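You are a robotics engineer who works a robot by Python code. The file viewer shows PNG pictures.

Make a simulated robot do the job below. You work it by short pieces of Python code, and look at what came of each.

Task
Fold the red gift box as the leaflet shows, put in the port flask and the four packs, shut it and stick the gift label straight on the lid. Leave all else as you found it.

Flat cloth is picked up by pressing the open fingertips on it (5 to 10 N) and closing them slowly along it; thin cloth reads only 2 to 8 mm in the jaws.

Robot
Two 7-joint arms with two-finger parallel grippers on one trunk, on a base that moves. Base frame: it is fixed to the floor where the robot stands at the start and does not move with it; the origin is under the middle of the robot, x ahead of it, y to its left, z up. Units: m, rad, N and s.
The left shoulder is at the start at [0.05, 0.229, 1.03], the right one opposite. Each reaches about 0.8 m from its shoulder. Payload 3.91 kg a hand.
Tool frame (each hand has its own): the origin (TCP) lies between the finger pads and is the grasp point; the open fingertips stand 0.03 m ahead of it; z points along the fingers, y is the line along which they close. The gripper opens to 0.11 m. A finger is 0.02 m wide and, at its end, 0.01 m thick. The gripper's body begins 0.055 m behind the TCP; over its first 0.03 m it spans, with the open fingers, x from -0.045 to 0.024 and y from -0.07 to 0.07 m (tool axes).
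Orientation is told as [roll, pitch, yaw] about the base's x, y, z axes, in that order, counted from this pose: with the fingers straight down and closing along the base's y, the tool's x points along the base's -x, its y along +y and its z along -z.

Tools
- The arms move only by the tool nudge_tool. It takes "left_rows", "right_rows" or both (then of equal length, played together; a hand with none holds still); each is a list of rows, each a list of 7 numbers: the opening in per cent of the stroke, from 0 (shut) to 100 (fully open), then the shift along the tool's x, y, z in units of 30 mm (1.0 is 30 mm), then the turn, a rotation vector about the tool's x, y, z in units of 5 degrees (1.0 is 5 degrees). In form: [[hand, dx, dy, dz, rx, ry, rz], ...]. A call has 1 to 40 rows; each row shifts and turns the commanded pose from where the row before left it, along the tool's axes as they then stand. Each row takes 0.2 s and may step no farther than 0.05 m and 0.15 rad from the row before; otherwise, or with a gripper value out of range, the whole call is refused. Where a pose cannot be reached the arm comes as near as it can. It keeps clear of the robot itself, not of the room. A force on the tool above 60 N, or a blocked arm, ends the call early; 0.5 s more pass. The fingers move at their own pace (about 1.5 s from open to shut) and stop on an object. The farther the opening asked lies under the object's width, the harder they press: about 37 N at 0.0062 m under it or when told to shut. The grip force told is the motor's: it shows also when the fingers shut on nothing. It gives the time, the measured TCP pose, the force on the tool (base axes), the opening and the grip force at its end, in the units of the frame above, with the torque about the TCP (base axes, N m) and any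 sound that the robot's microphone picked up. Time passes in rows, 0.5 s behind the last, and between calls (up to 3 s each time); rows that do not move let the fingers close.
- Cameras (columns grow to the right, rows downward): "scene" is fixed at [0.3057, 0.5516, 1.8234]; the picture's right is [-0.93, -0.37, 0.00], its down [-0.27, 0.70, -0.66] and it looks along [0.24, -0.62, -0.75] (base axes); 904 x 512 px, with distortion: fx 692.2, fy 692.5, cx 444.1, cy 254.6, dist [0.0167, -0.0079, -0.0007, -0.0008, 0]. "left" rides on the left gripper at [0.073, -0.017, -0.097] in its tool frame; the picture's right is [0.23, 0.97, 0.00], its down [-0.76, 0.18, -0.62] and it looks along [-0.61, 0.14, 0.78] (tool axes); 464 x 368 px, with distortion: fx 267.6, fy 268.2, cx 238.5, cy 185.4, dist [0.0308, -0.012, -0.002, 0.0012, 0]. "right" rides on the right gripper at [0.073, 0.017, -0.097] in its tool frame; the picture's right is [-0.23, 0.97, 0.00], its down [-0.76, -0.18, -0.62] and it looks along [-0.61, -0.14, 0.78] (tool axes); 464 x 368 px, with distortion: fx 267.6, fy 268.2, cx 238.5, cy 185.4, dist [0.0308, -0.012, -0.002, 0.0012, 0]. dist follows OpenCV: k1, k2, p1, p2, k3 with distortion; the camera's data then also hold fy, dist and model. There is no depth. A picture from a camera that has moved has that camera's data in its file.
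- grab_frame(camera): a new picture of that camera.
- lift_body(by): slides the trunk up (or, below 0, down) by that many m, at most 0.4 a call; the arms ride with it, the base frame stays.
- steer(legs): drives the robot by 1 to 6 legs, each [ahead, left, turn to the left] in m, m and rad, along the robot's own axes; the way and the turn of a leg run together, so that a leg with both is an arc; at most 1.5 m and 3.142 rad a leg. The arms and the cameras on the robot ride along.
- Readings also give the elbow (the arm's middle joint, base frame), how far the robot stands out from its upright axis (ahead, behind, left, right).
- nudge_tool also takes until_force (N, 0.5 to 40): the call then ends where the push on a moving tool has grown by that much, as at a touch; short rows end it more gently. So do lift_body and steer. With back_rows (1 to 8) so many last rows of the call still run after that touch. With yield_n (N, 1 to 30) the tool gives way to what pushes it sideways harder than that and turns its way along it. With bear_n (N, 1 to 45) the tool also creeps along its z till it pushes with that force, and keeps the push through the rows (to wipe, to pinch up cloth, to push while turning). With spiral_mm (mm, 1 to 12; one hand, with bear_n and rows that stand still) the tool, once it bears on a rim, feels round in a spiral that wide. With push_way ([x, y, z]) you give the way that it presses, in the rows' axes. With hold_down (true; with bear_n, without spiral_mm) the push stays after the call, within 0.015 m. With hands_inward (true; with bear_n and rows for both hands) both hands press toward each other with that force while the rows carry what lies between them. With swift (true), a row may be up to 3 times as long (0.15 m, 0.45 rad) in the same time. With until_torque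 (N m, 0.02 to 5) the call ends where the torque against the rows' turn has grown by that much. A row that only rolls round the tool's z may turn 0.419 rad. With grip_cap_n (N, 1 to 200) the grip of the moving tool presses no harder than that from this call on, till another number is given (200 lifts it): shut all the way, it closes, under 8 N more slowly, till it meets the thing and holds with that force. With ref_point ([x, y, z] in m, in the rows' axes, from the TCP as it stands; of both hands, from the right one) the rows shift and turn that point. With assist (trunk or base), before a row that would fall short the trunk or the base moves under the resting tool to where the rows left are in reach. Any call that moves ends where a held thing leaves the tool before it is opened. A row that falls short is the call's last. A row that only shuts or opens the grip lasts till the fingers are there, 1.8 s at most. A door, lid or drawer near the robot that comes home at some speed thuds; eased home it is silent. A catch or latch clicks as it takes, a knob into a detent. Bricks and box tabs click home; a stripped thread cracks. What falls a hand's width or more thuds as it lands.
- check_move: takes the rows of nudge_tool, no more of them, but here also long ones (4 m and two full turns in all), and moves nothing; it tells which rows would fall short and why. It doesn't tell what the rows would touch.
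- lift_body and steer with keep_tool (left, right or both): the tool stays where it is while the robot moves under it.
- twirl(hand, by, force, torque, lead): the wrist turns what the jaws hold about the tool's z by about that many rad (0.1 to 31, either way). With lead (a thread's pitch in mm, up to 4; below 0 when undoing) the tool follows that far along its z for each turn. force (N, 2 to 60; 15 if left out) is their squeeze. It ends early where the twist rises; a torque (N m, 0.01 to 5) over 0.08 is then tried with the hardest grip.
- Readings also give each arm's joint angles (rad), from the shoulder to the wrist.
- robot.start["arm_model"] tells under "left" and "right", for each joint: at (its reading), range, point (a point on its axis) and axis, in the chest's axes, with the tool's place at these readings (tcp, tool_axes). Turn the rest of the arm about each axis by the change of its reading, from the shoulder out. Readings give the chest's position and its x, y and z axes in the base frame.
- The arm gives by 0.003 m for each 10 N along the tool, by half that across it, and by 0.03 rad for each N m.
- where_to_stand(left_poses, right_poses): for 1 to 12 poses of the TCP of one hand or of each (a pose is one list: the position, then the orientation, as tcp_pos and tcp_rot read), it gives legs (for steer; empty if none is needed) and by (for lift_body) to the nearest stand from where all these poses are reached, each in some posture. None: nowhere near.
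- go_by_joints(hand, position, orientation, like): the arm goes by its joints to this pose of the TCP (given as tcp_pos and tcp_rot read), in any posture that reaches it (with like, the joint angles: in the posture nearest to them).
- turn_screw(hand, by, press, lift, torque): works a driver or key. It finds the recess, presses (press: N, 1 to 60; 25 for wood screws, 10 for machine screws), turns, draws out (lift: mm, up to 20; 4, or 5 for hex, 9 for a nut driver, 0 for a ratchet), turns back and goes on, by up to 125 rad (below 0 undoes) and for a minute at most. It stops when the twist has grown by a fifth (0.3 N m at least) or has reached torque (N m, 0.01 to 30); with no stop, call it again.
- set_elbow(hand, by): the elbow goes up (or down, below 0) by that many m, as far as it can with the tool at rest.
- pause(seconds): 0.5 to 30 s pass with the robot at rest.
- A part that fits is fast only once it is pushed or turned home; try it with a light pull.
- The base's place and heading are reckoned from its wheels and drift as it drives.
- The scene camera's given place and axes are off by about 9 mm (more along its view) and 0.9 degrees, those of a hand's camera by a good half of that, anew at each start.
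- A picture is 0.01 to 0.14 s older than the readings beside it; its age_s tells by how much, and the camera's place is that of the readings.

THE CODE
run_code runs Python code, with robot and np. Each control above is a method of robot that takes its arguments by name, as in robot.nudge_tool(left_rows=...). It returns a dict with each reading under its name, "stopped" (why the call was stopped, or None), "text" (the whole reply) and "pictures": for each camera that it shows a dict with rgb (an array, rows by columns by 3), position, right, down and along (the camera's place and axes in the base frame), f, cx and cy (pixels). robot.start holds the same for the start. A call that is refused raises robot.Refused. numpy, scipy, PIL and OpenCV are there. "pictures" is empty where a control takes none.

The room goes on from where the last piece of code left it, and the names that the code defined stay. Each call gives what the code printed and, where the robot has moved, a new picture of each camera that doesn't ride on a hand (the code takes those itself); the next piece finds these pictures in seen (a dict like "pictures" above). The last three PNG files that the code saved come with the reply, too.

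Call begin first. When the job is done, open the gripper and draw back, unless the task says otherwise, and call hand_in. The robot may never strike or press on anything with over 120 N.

Request:
begin()

```text
The code runs in /workdir/runs/start0.
time_s: 0.0
left_tcp_pos: [0.4809, 0.0092, 1.0484]
left_tcp_rot: [0.001, 0.001, -0.001]
left_force: [0.1, 0.0, 0.4]
left_torque: [0.05, -0.03, 0.0]
left_finger_gap: 0.1102
left_finger_force: 0.0
left_joint angles: [1.838, 0.127, -1.267, 1.196, -1.433, 1.977, -2.004]
left_elbow: [0.3478, 0.2495, 1.1195]
right_tcp_pos: [0.3424, -0.3383, 1.0227]
right_tcp_rot: [0.0, 0.001, 0.0]
right_force: [-0.3, 1.1, 0.5]
right_torque: [0.03, 0.0, 0.0]
right_finger_gap: 0.1097
right_finger_force: 0.1
right_joint angles: [-0.079, 2.124, 0.4, 2.011, 2.196, -1.581, 0.579]
right_elbow: [0.0824, -0.4915, 1.2]
trunk travel left (down, up): [-0.25, 0.253]
robot x, y, heading: [0.0048, -0.0004, -0.002]
stands out: [0.526, 0.295, 0.319, 0.563]
chest position: [0.0009, 0.0009, 1.0289]
chest axes: [[1.0, 0.0, 0.0], [0.0, 1.0, 0.0], [0.0, 0.0, 1.0]]
at 0 s; pictures: scene
```

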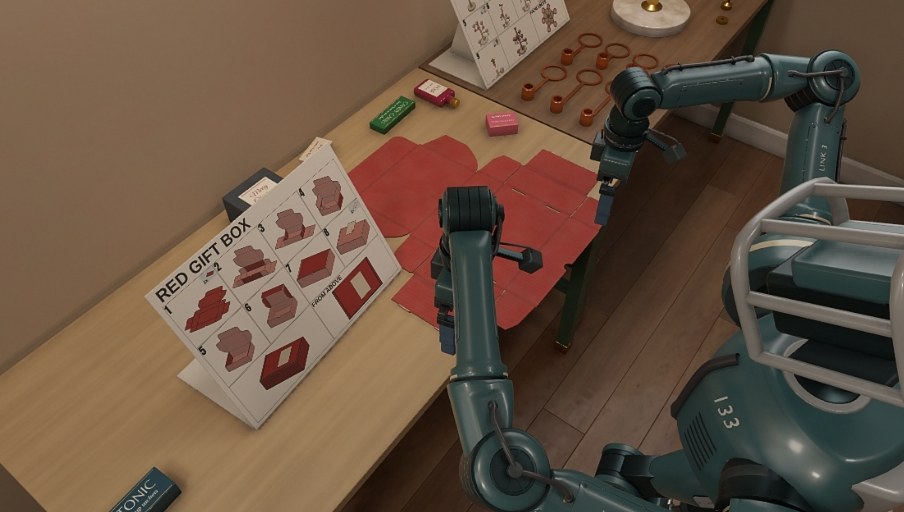

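```python
from PIL import Image
import json
print({k:(v if k!='pictures' else list(v.keys())) for k,v in robot.start.items() if k!='text'})
def save(p,name,scale=1):
    im=Image.fromarray(p['rgb'] if isinstance(p,dict) else p)
    if scale!=1: im=im.resize((int(im.width*scale),int(im.height*scale)),Image.LANCZOS)
    im.save(name)
r=robot.grab_frame(camera='left'); print(r.keys()); 
pl=r['pictures']['left']; print({k:v for k,v in pl.items() if k!='rgb'})
save(pl,'l.png',2)
pr=robot.grab_frame(camera='right')['pictures']['right']; save(pr,'r.png',2)
ps=robot.grab_frame(camera='scene')['pictures']['scene']
print({k:v for k,v in ps.items() if k!='rgb'})
save(ps['rgb'][130:440,130:420],'s.png',4)
```

```text
{'stopped': None, 'time_s': 0.0, 'left_tcp_pos': [0.4809, 0.0092, 1.0484], 'left_tcp_rot': [0.001, 0.001, -0.001], 'left_force': [0.1, 0.0, 0.4], 'left_torque': [0.05, -0.03, 0.0], 'left_finger_gap': 0.1102, 'left_finger_force': 0.0, 'left_joint angles': [1.838, 0.127, -1.267, 1.196, -1.433, 1.977, -2.004], 'left_elbow': [0.3478, 0.2495, 1.1195], 'right_tcp_pos': [0.3424, -0.3383, 1.0227], 'right_tcp_rot': [0.0, 0.001, 0.0], 'right_force': [-0.3, 1.1, 0.5], 'right_torque': [0.03, 0.0, 0.0], 'right_finger_gap': 0.1097, 'right_finger_force': 0.1, 'right_joint angles': [-0.079, 2.124, 0.4, 2.011, 2.196, -1.581, 0.579], 'right_elbow': [0.0824, -0.4915, 1.2], 'trunk travel left (down, up)': [-0.25, 0.253], 'robot x, y, heading': [0.0048, -0.0004, -0.002], 'stands out': [0.526, 0.295, 0.319, 0.563], 'chest position': [0.0009, 0.0009, 1.0289], 'chest axes': [[1.0, 0.0, 0.0], [0.0, 1.0, 0.0], [0.0, 0.0, 1.0]], 'pictures': ['scene', 'right', 'left'], 'arm_model': {'left': {'at': [1.8387, 0.12671, -1.26659, 1.19468, -1.43274, 1.97659, -2.00399], 'range': [[-1.15192, 2.96706], [-0.40143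, 2.56563], [-2.56563, 2.56563], [0.03491, 2.51327], [-2.86234, 2.86234], [-2.00713, 2.00713], [-3.00197, 3.00197]], 'point': [[0.05, 0.1646, 0.0], [0.05, 0.229, 0.0], [0.139, 0.2408, 0.0244], [0.3473, 0.2493, 0.0878], [0.4018, 0.1785, 0.1282], [0.4805, 0.0084, 0.2088], [0.4805, 0.0084, 0.1538]], 'axis': [[0.0, -1.0, 0.0], [-0.2647, 0.0, 0.9643], [-0.9566, -0.1264, -0.2625], [0.289, -0.2972, -0.91], [-0.3858, 0.8338, -0.3949], [0.9076, 0.4198, -0.0001], [0.0, 0.0001, 1.0]], 'slides': [False, False, False, False, False, False, False], 'tcp': [0.4805, 0.0084, 0.0188], 'tool_axes': [[-1.0, -0.0001, 0.0], [-0.0001, 1.0, -0.0001], [0.0, -0.0001, -1.0]]}, 'right': {'at': [-0.07871, 2.12494, 0.40055, 2.00992, 2.19528, -1.58144, 0.57875], 'range': [[-1.15192, 2.96706], [-0.40143, 2.56563], [-2.56563, 2.56563], [0.03491, 2.51327], [-2.86234, 2.86234], [-2.00713, 2.00713], [-3.00197, 3.00197]], 'point': [[0.05, -0.1646, 0.0], [0.05, -0.229, 0.0], [0.0538, -0.3081, 0.0488], [0.0817, -0.4885, 0.1678], [0.1708, -0.4496, 0.1805], [0.3416, -0.338, 0.1827], [0.3416, -0.338, 0.1277]], 'axis': [[0.0, -1.0, 0.0], [-0.9969, 0.0, 0.0786], [0.0413, -0.8504, 0.5246], [-0.3271, 0.4845, 0.8113], [0.8369, 0.5472, 0.0107], [0.5472, -0.837, 0.0], [0.0, 0.0001, -1.0]], 'slides': [False, False, False, False, False, False, False], 'tcp': [0.3416, -0.338, -0.0073], 'tool_axes': [[-1.0, -0.0003, 0.0], [-0.0003, 1.0, 0.0001], [0.0, 0.0001, -1.0]]}}}
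dict_keys(['stopped', 'text', 'taken', 'pictures'])
{'position': array([ 0.4088, -0.0087,  1.1457]), 'right': array([-2.267e-01,  9.739e-01, -3.000e-04]), 'down': array([0.7615, 0.1774, 0.6235]), 'along': array([ 0.6073,  0.1412, -0.7819]), 'f': 267.6, 'cx': 238.5, 'cy': 185.4, 'fy': 268.2, 'dist': array([ 0.0308, -0.012 , -0.002 ,  0.0012,  0.    ]), 'model': 'radial', 'age_s': 0.028}
{'position': array([0.3057, 0.5516, 1.8234]), 'right': array([-0.9309, -0.3653,  0.    ]), 'down': array([-0.2737,  0.6977, -0.6621]), 'along': array([ 0.2418, -0.6163, -0.7494]), 'f': 692.2, 'cx': 444.1, 'cy': 254.6, 'fy': 692.5, 'dist': array([ 0.0167, -0.0079, -0.0007, -0.0008,  0.    ]), 'model': 'radial', 'age_s': 0.116}
at 0 s; pictures: l.png, r.png, s.png
```

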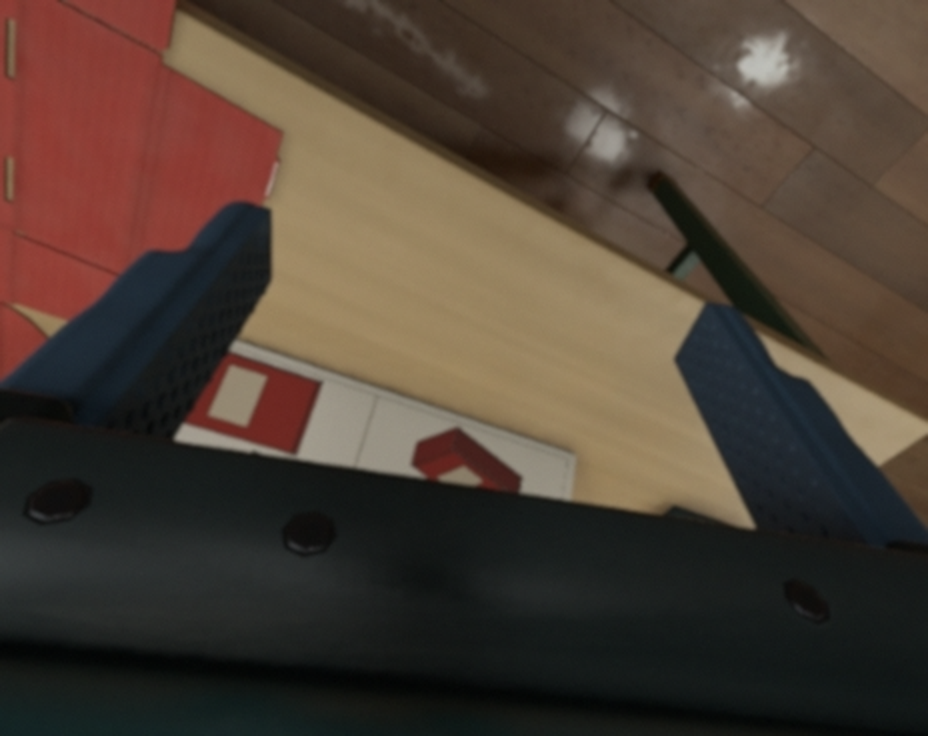

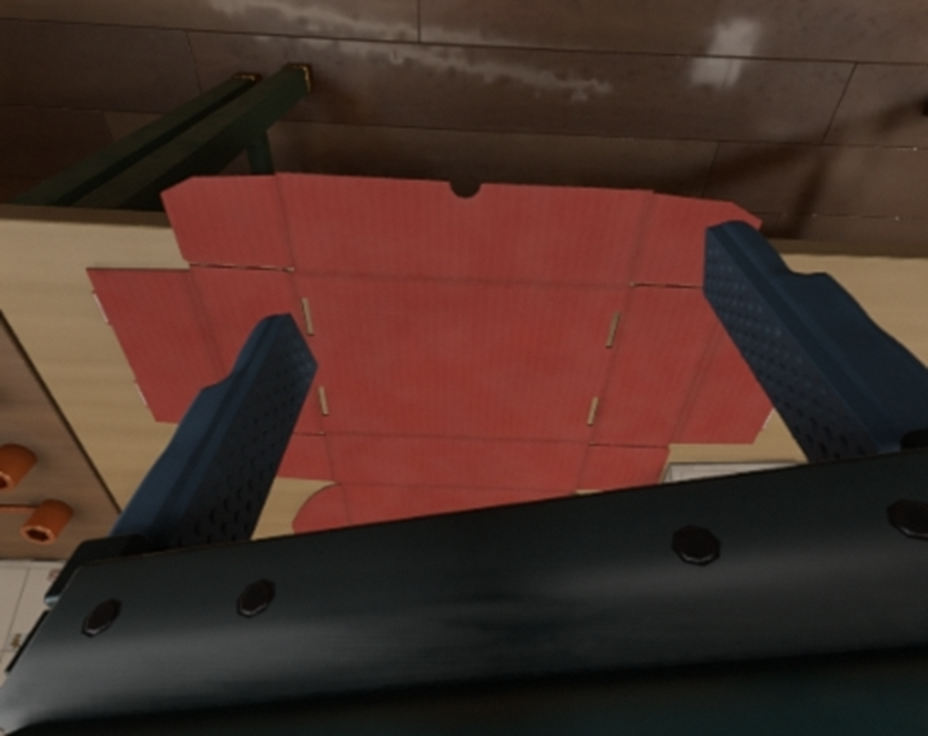

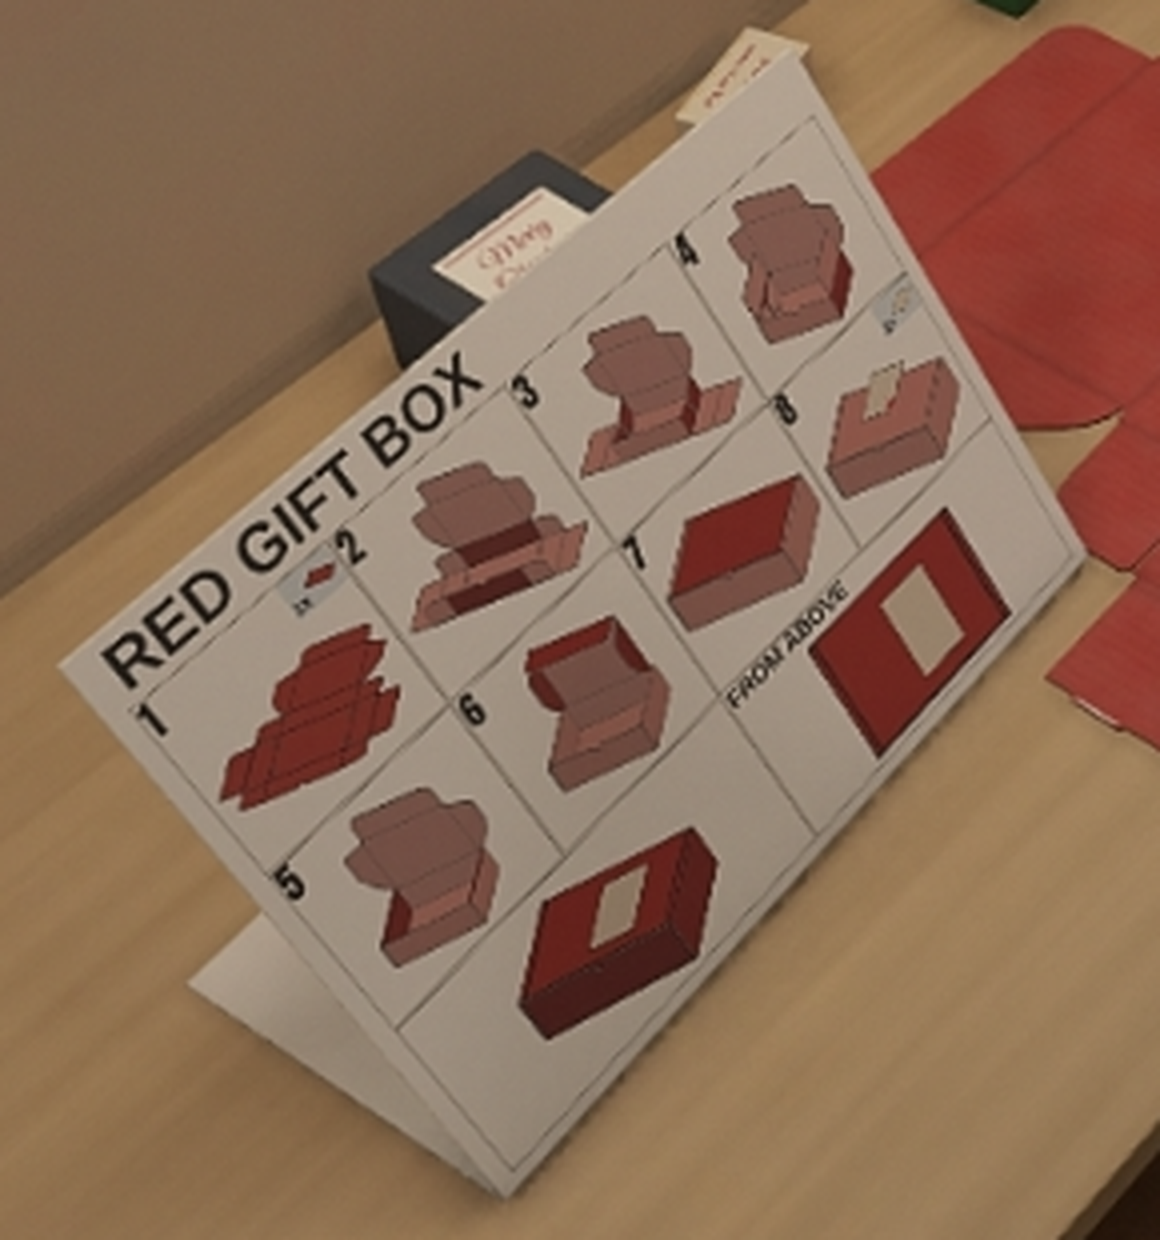

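```python
import cv2
from scipy.spatial.transform import Rotation as Rot
R0=np.diag([-1.,1,-1])
def rpy2R(r): return Rot.from_euler('xyz',r).as_matrix()@R0
def R2rpy(R): return Rot.from_matrix(R@R0.T).as_euler('xyz')
def camK(p): return np.array([[p['f'],0,p['cx']],[0,p.get('fy',p['f']),p['cy']],[0,0,1.]])
def camR(p): return np.array([p['right'],p['down'],p['along']])
def ray(p,uv):
    u=cv2.undistortPoints(np.array(uv,float).reshape(-1,1,2),camK(p),np.array(p['dist'])).reshape(-1,2)
    d=np.c_[u,np.ones(len(u))]@camR(p)
    d/=np.linalg.norm(d,axis=1)[:,None]
    return d if np.ndim(uv)>1 else d[0]
def onz(p,uv,z):
    d=ray(p,uv); o=np.array(p['position'])
    t=(z-o[2])/d[...,2]
    return o+d*np.array(t)[...,None]
def proj(p,X):
    X=np.array(X,float).reshape(-1,3)
    Xc=(X-np.array(p['position']))@camR(p).T
    uv,_=cv2.projectPoints(Xc,np.zeros(3),np.zeros(3),camK(p),np.array(p['dist']))
    return uv.reshape(-1,2)
def tri(obs):
    A=np.zeros((3,3));b=np.zeros(3)
    for p,uv in obs:
        d=ray(p,uv);M=np.eye(3)-np.outer(d,d);A+=M;b+=M@np.array(p['position'])
    X=np.linalg.solve(A,b)
    return X,[np.round(proj(p,X)[0]-uv,1) for p,uv in obs]
np.set_printoptions(precision=4,suppress=True,linewidth=150)
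ps0,pl0,pr0=ps,pl,pr
print(tri([(ps,(391.5,299.5)),(pl,(283/2,131/2))]))
print(tri([(ps,(542,149)),(pr,(87/2,268/2))]))
print(tri([(ps,(257,429)),(pl,(577/2,452/2))]))
save(ps['rgb'][50:350,320:640],'s.png',4)
save(ps['rgb'][380:512,0:260],'s2.png',3)
```

```text
(array([ 0.5707, -0.0756,  0.8966]), [array([42. , 17.7]), array([ 0.6, 78.1])])
(array([ 0.5243, -0.8606,  0.5829]), [array([18.9, 21.9]), array([ 0.4, 32.7])])
(array([0.7749, 0.1711, 0.7885]), [array([3.2, 5.5]), array([-3.1,  4.2])])
at 0 s; pictures: s.png, s2.png
```

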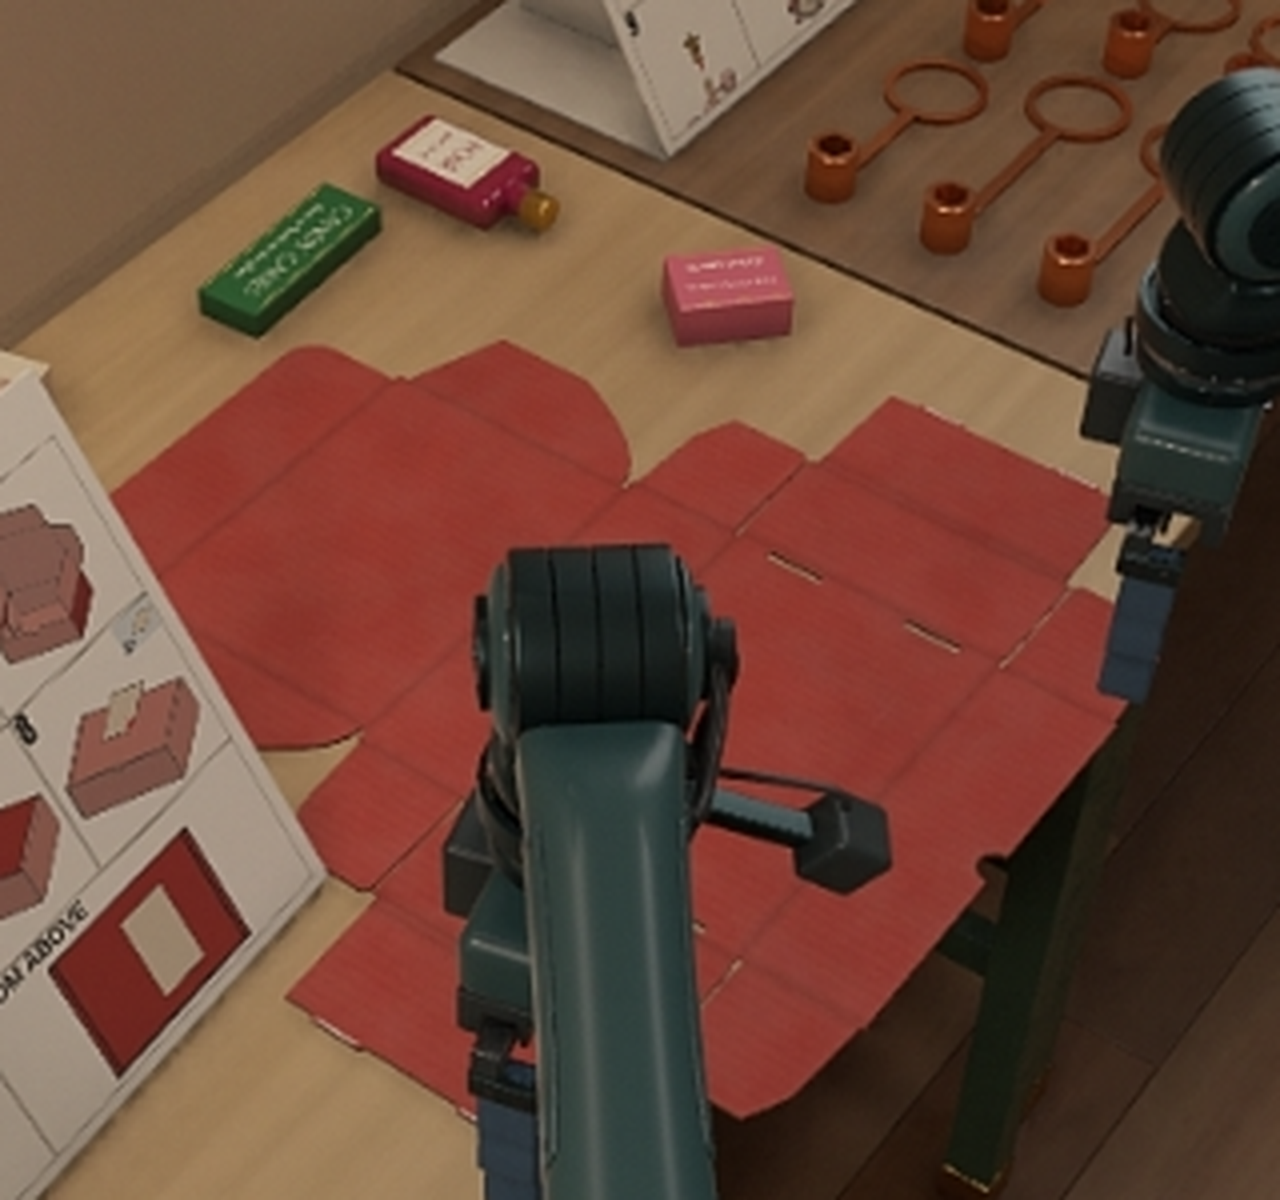

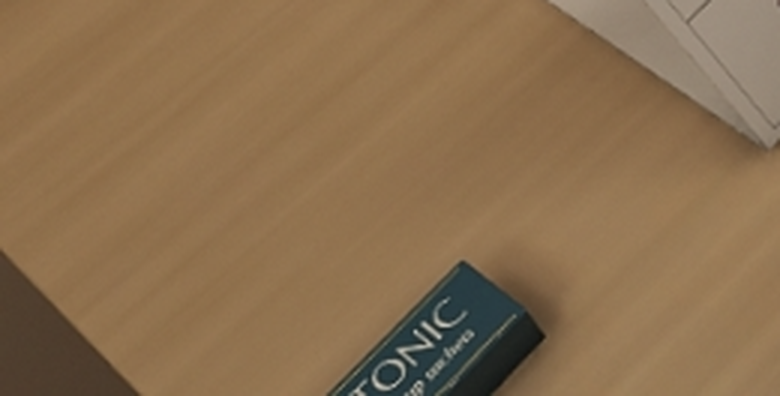

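```python
S=lambda u,v:(320+(u-1.5)/4,50+(v-1.5)/4)
H=lambda u,v:((u-.5)/2,(v-.5)/2)
for a,b in [((958,649),(306,298)),((906,623),(311,335)),((820,578),(322,387)),((770,555),(325,415)),((1000,667),(293,269)),((891,397),(156,421))]:
    print(tri([(ps,S(*a)),(pr,H(*b))]))
for a,b in [((287,998),None),((742,1118),None),((1118,722),None),((400,378),None),((628,485),None),((362,730),None),((325,878),None),((400,70),None)]:
    print(a,onz(ps,S(*a),0.77))
for n,uv in dict(tonic=(150,490),leafA=(257,429),leafB=(402,270),leafC=(179,376),tabcorner=(0,462),far=(0,374),near=(340,511),near2=(445,385)).items():
    print(n,onz(ps,uv,0.77))
```

```text
(array([ 0.45  , -0.4978,  0.7787]), [array([2.7, 4.9]), array([-2.2,  7.6])])
(array([ 0.483 , -0.5104,  0.7748]), [array([2. , 4.8]), array([-2.5,  6.5])])
(array([ 0.5367, -0.5262,  0.7733]), [array([1.5, 5.3]), array([-3.2,  6.4])])
(array([ 0.5699, -0.5386,  0.7693]), [array([1.1, 4.9]), array([-3. ,  5.4])])
(array([ 0.4263, -0.4967,  0.7765]), [array([2.9, 4.4]), array([-1.6,  7.5])])
(array([ 0.551 , -0.708 ,  0.7547]), [array([-0.2,  4.8]), array([-4.6,  4.6])])
(287, 998) [ 0.6982 -0.1715  0.77  ]
(742, 1118) [ 0.4729 -0.1844  0.77  ]
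(1118, 722) [ 0.3682 -0.497   0.77  ]
(400, 378) [ 0.8265 -0.6176  0.77  ]
(628, 485) [ 0.6694 -0.5779  0.77  ]
(362, 730) [ 0.7346 -0.3471  0.77  ]
(325, 878) [ 0.7117 -0.2473  0.77  ]
(400, 70) [ 0.9493 -0.9108  0.77  ]
tonic [0.8928 0.3075 0.77  ]
leafA [0.7933 0.1577 0.77  ]
leafB [ 0.7087 -0.246   0.77  ]
leafC [0.9744 0.1196 0.77  ]
tabcorner [1.1438 0.3558 0.77  ]
far [1.2674 0.2295 0.77  ]
near [0.6026 0.2298 0.77  ]
near2 [ 0.5335 -0.0334  0.77  ]
at 0 s; pictures: none, as the robot has not moved
```

```python
ST={}
def upd(r):
    for k,v in r.items():
        if k not in('pictures','text'): ST[k]=v
    return r
upd(robot.start)
def pose(h): return np.array(ST[h+'_tcp_pos']),rpy2R(ST[h+'_tcp_rot'])
GR={'left':100,'right':100}
def interp(p0,R0_,p1,R1,step=0.04,astep=0.13,n=None):
    rv=Rot.from_matrix(R0_.T@R1).as_rotvec()
    if n is None: n=max(1,int(np.ceil(np.linalg.norm(p1-p0)/step-1e-9)),int(np.ceil(np.linalg.norm(rv)/astep-1e-9)))
    return [(p0+(p1-p0)*k/n,R0_@Rot.from_rotvec(rv*k/n).as_matrix()) for k in range(1,n+1)]
def torows(p,R,poses,g):
    rows=[]
    for i,(q,Q) in enumerate(poses):
        d=R.T@(q-p)/0.03; rv=Rot.from_matrix(R.T@Q).as_rotvec()/np.radians(5)
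        gi=g[i] if np.ndim(g) else g
        rows.append([float(gi)]+[float(x) for x in d]+[float(x) for x in rv]); p,R=q,Q
    return rows
def mkposes(h,wps,step=0.04,astep=0.13,start=None):
    p,R=start or pose(h); out=[]
    for w in wps:
        q,Q=w
        q=p if q is None else np.array(q,float); Q=R if Q is None else Q
        out+=interp(p,R,q,Q,step,astep); p,R=q,Q
    return out
def brief(r,hs=('left','right')):
    s='t=%.0f stop=%s'%(r.get('time_s',0),r.get('stopped'))
    for h in hs:
        s+='\n %s p=%s rot=%s F=%s T=%s gap=%s gf=%s'%(h,r[h+'_tcp_pos'],r[h+'_tcp_rot'],r[h+'_force'],r[h+'_torque'],r[h+'_finger_gap'],r[h+'_finger_force'])
    ex=[l for l in r['text'].split('\n') if not any(l.startswith(k) for k in('time_s','left_','right_','trunk travel','robot x','stands out','chest '))]
    print(s,'\n  ',' | '.join(ex))
def look(h,name=None,scale=2,flip=False):
    p=robot.grab_frame(camera=h)['pictures'][h]
    if name:
        save(p['rgb'][::-1,::-1] if flip else p,name,scale)
    return p
def ori(roll=0,pitch=0,yaw=0): return rpy2R(np.radians([roll,pitch,yaw]))
def chk(h,wps):
    p,R=pose(h); rows=torows(p,R,mkposes(h,wps),GR[h])
    r=robot.check_move(**{h+'_rows':rows[:40]}); print(len(rows),r['text'])
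def go(h,wps,g=None,step=0.04,astep=0.13,quiet=False,**kw):
    if g is not None: GR[h]=g
    p,R=pose(h); rows=torows(p,R,mkposes(h,wps,step,astep),GR[h])
    for i in range(0,len(rows),40):
        r=upd(robot.nudge_tool(**{h+'_rows':rows[i:i+40]},**kw))
        if r['stopped']: break
    if not quiet: brief(r,(h,))
    return r
chk('left',[((0.64,-0.02,1.01),ori(0,-46,-12))])
```

```text
7 every row is in reach
at 0 s; pictures: scene
```

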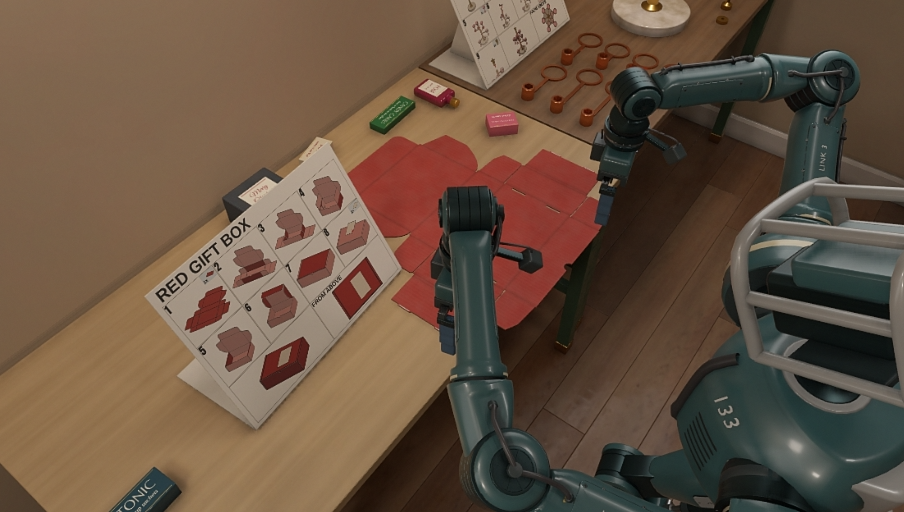

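```python
r=go('left',[((0.64,-0.02,1.01),ori(0,-46,-12))])
pl1=look('left','l.png',3,True)
```

```text
t=2 stop=None
 left p=[0.6398, -0.0189, 1.0087] rot=[0.0, -0.803, -0.202] F=[-0.4, 0.0, -0.7] T=[0.01, -0.02, 0.02] gap=0.1102 gf=0.1 
   left joints allow a turn about the tool's z of: [0.873, -5.585]
at 2 s; pictures: scene, l.png
```

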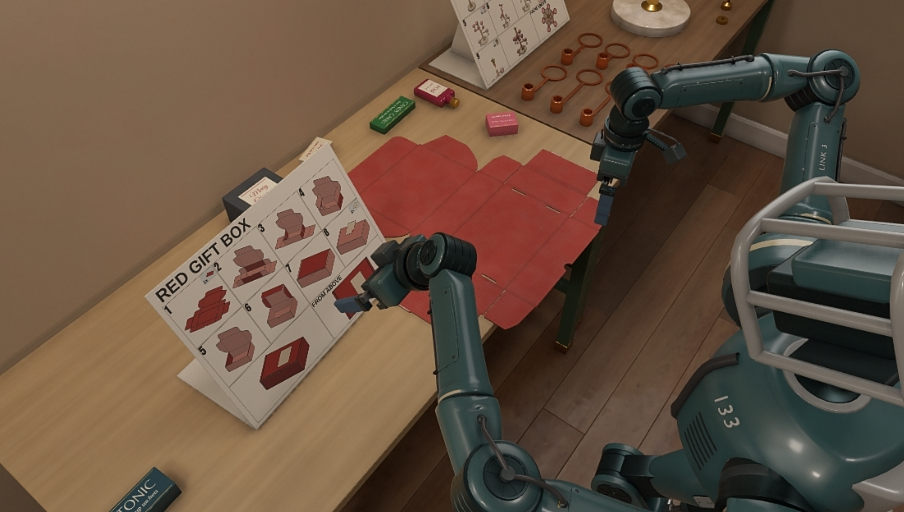

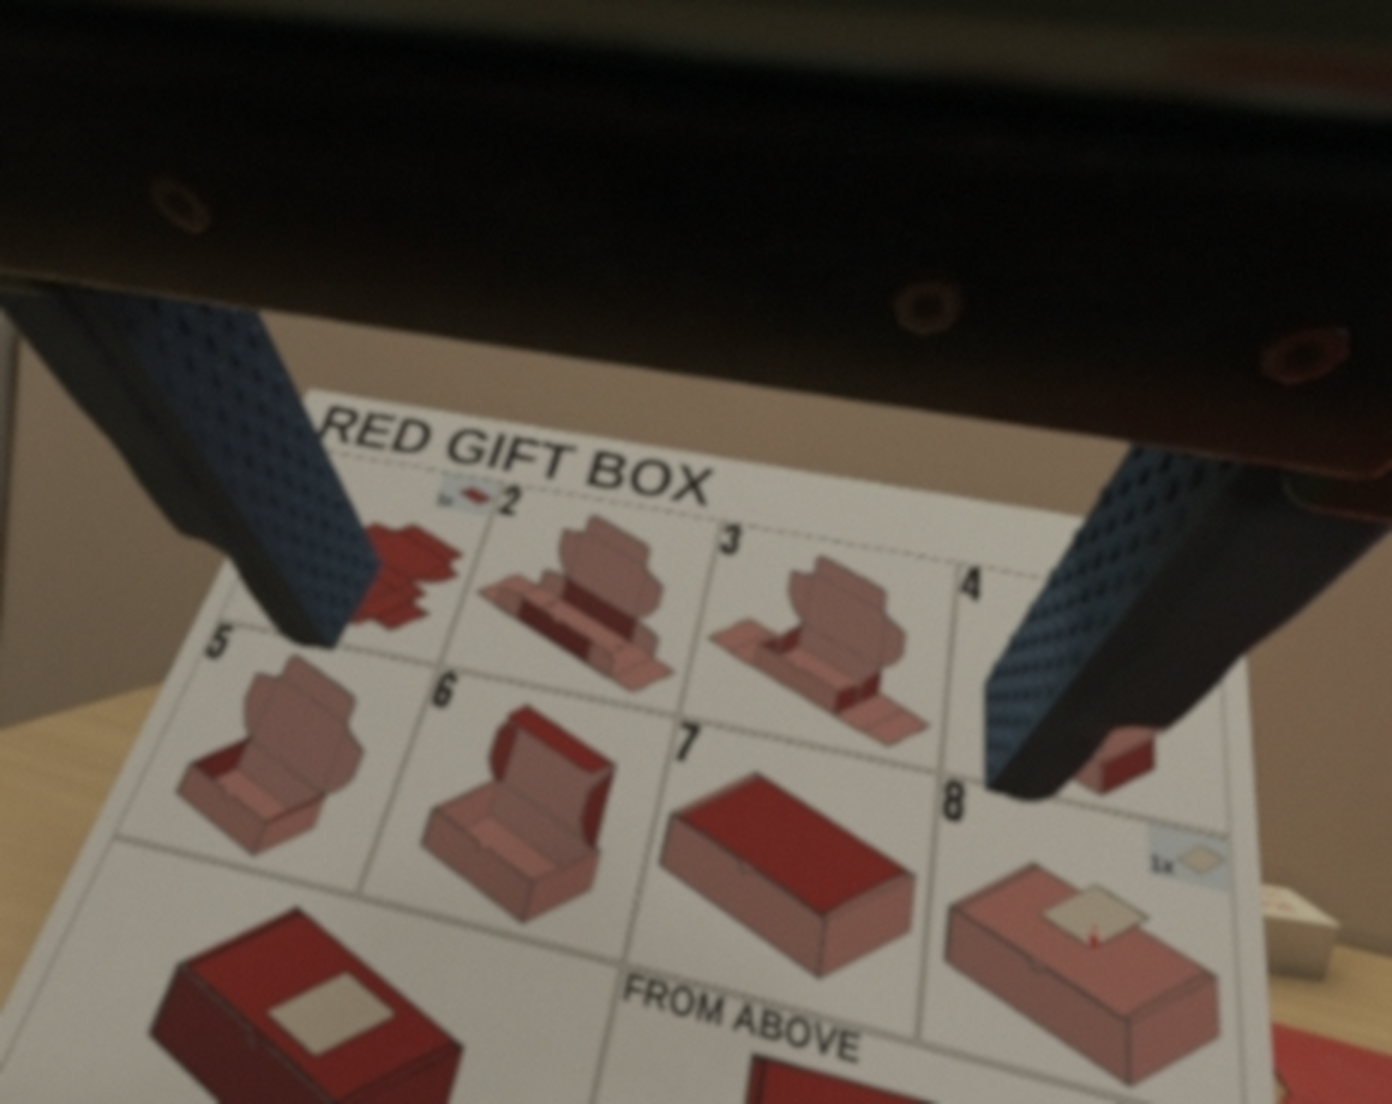

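```python
r=go('left',[((0.66,-0.13,1.03),ori(0,-42,-12))])
pl2=look('left','l.png',3,True)
r=go('left',[((0.63,-0.12,0.93),ori(0,-32,-12))])
pl3=look('left','l2.png',3,True)
```

```text
t=3 stop=None
 left p=[0.6585, -0.131, 1.0317] rot=[0.003, -0.736, -0.215] F=[0.7, 0.5, 0.1] T=[-0.03, -0.02, -0.02] gap=0.1102 gf=0.1 
   left joints allow a turn about the tool's z of: [0.524, -5.411]
t=4 stop=None
 left p=[0.6272, -0.1206, 0.9288] rot=[-0.002, -0.559, -0.212] F=[0.5, 0.2, 0.8] T=[-0.01, -0.03, 0.01] gap=0.1102 gf=0.1 
   left joints allow a turn about the tool's z of: [0.698, -5.411]
at 4 s; pictures: scene, l.png, l2.png
```

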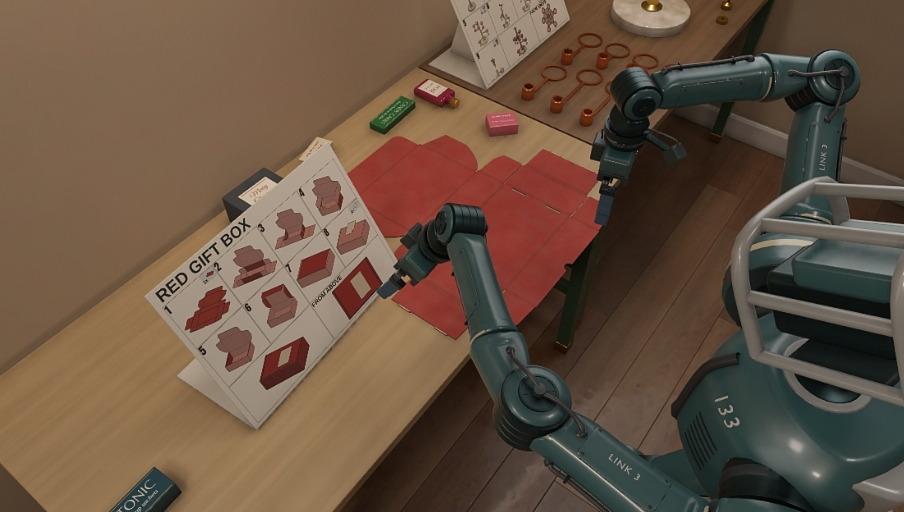

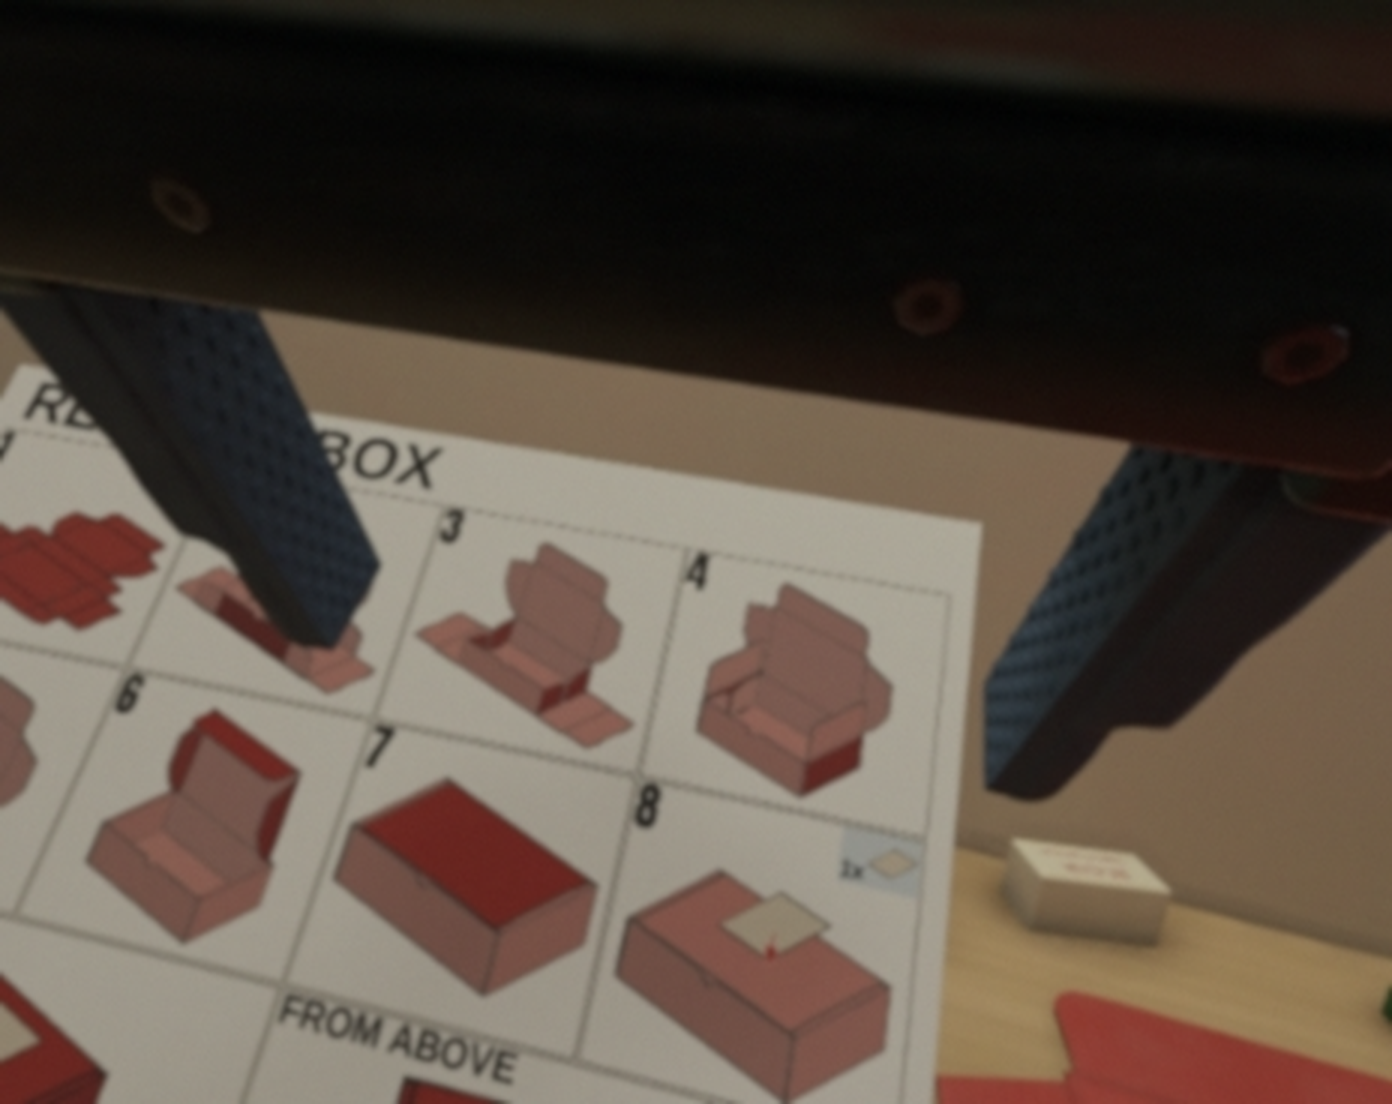

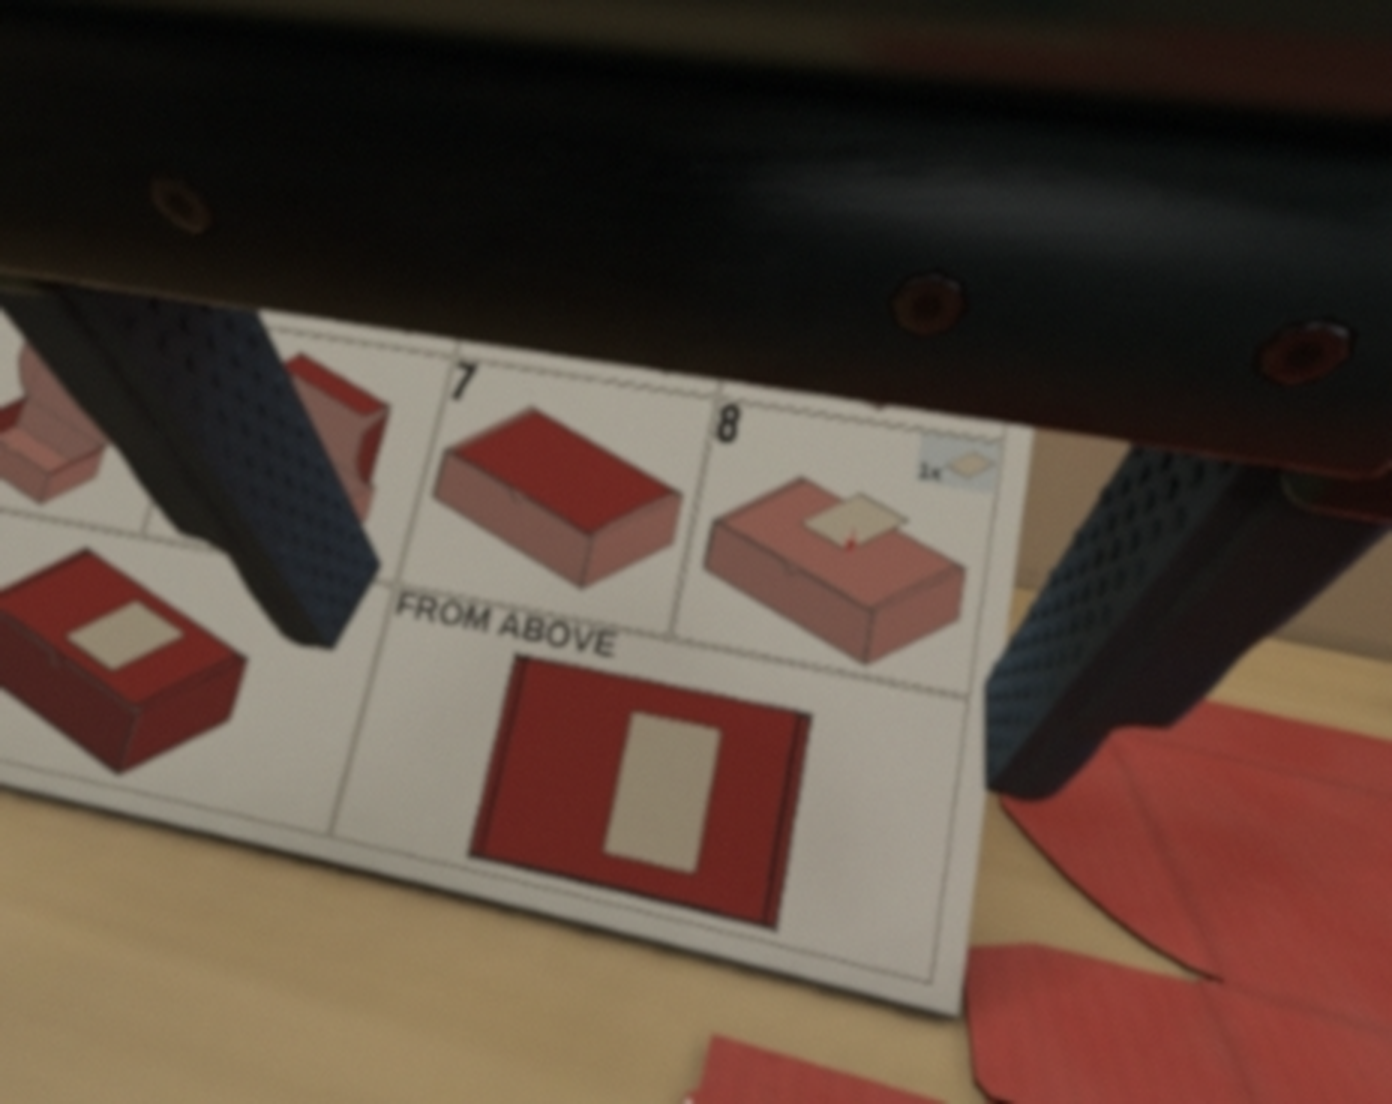

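```python
r=go('left',[((0.55,-0.05,1.05),ori(0,-20,-12)),((0.50,0.25,1.12),ori(0,-10,0))])
ps1=look('scene')
save(ps1['rgb'][100:350,320:640],'s.png',4)
pl4=look('left')
r=go('right',[((0.56,-0.42,1.10),ori(0,0,-15))])
pr1=look('right','r.png',3,True)
save(pl4['rgb'][::-1,::-1],'l.png',2)
```

```text
t=8 stop=None
 left p=[0.5034, 0.2504, 1.1228] rot=[-0.001, -0.173, 0.002] F=[0.2, 0.3, -0.6] T=[0.0, 0.0, 0.01] gap=0.1102 gf=0.1 
   left joints allow a turn about the tool's z of: [0.524, -5.76]
t=10 stop=None
 right p=[0.5527, -0.4152, 1.0985] rot=[0.0, 0.0, -0.253] F=[0.4, -0.2, -0.6] T=[0.0, 0.02, -0.01] gap=0.1097 gf=0.1 
   right hand out of reach, approached as far as the arm can: row 7 (row 7: joint 2 at its end (1 is at the shoulder); short by 0.007 m and 0.0 rad) | right joints allow a turn about the tool's z of: [2.793, -3.142]
at 10 s; pictures: scene, s.png, r.png, l.png
```

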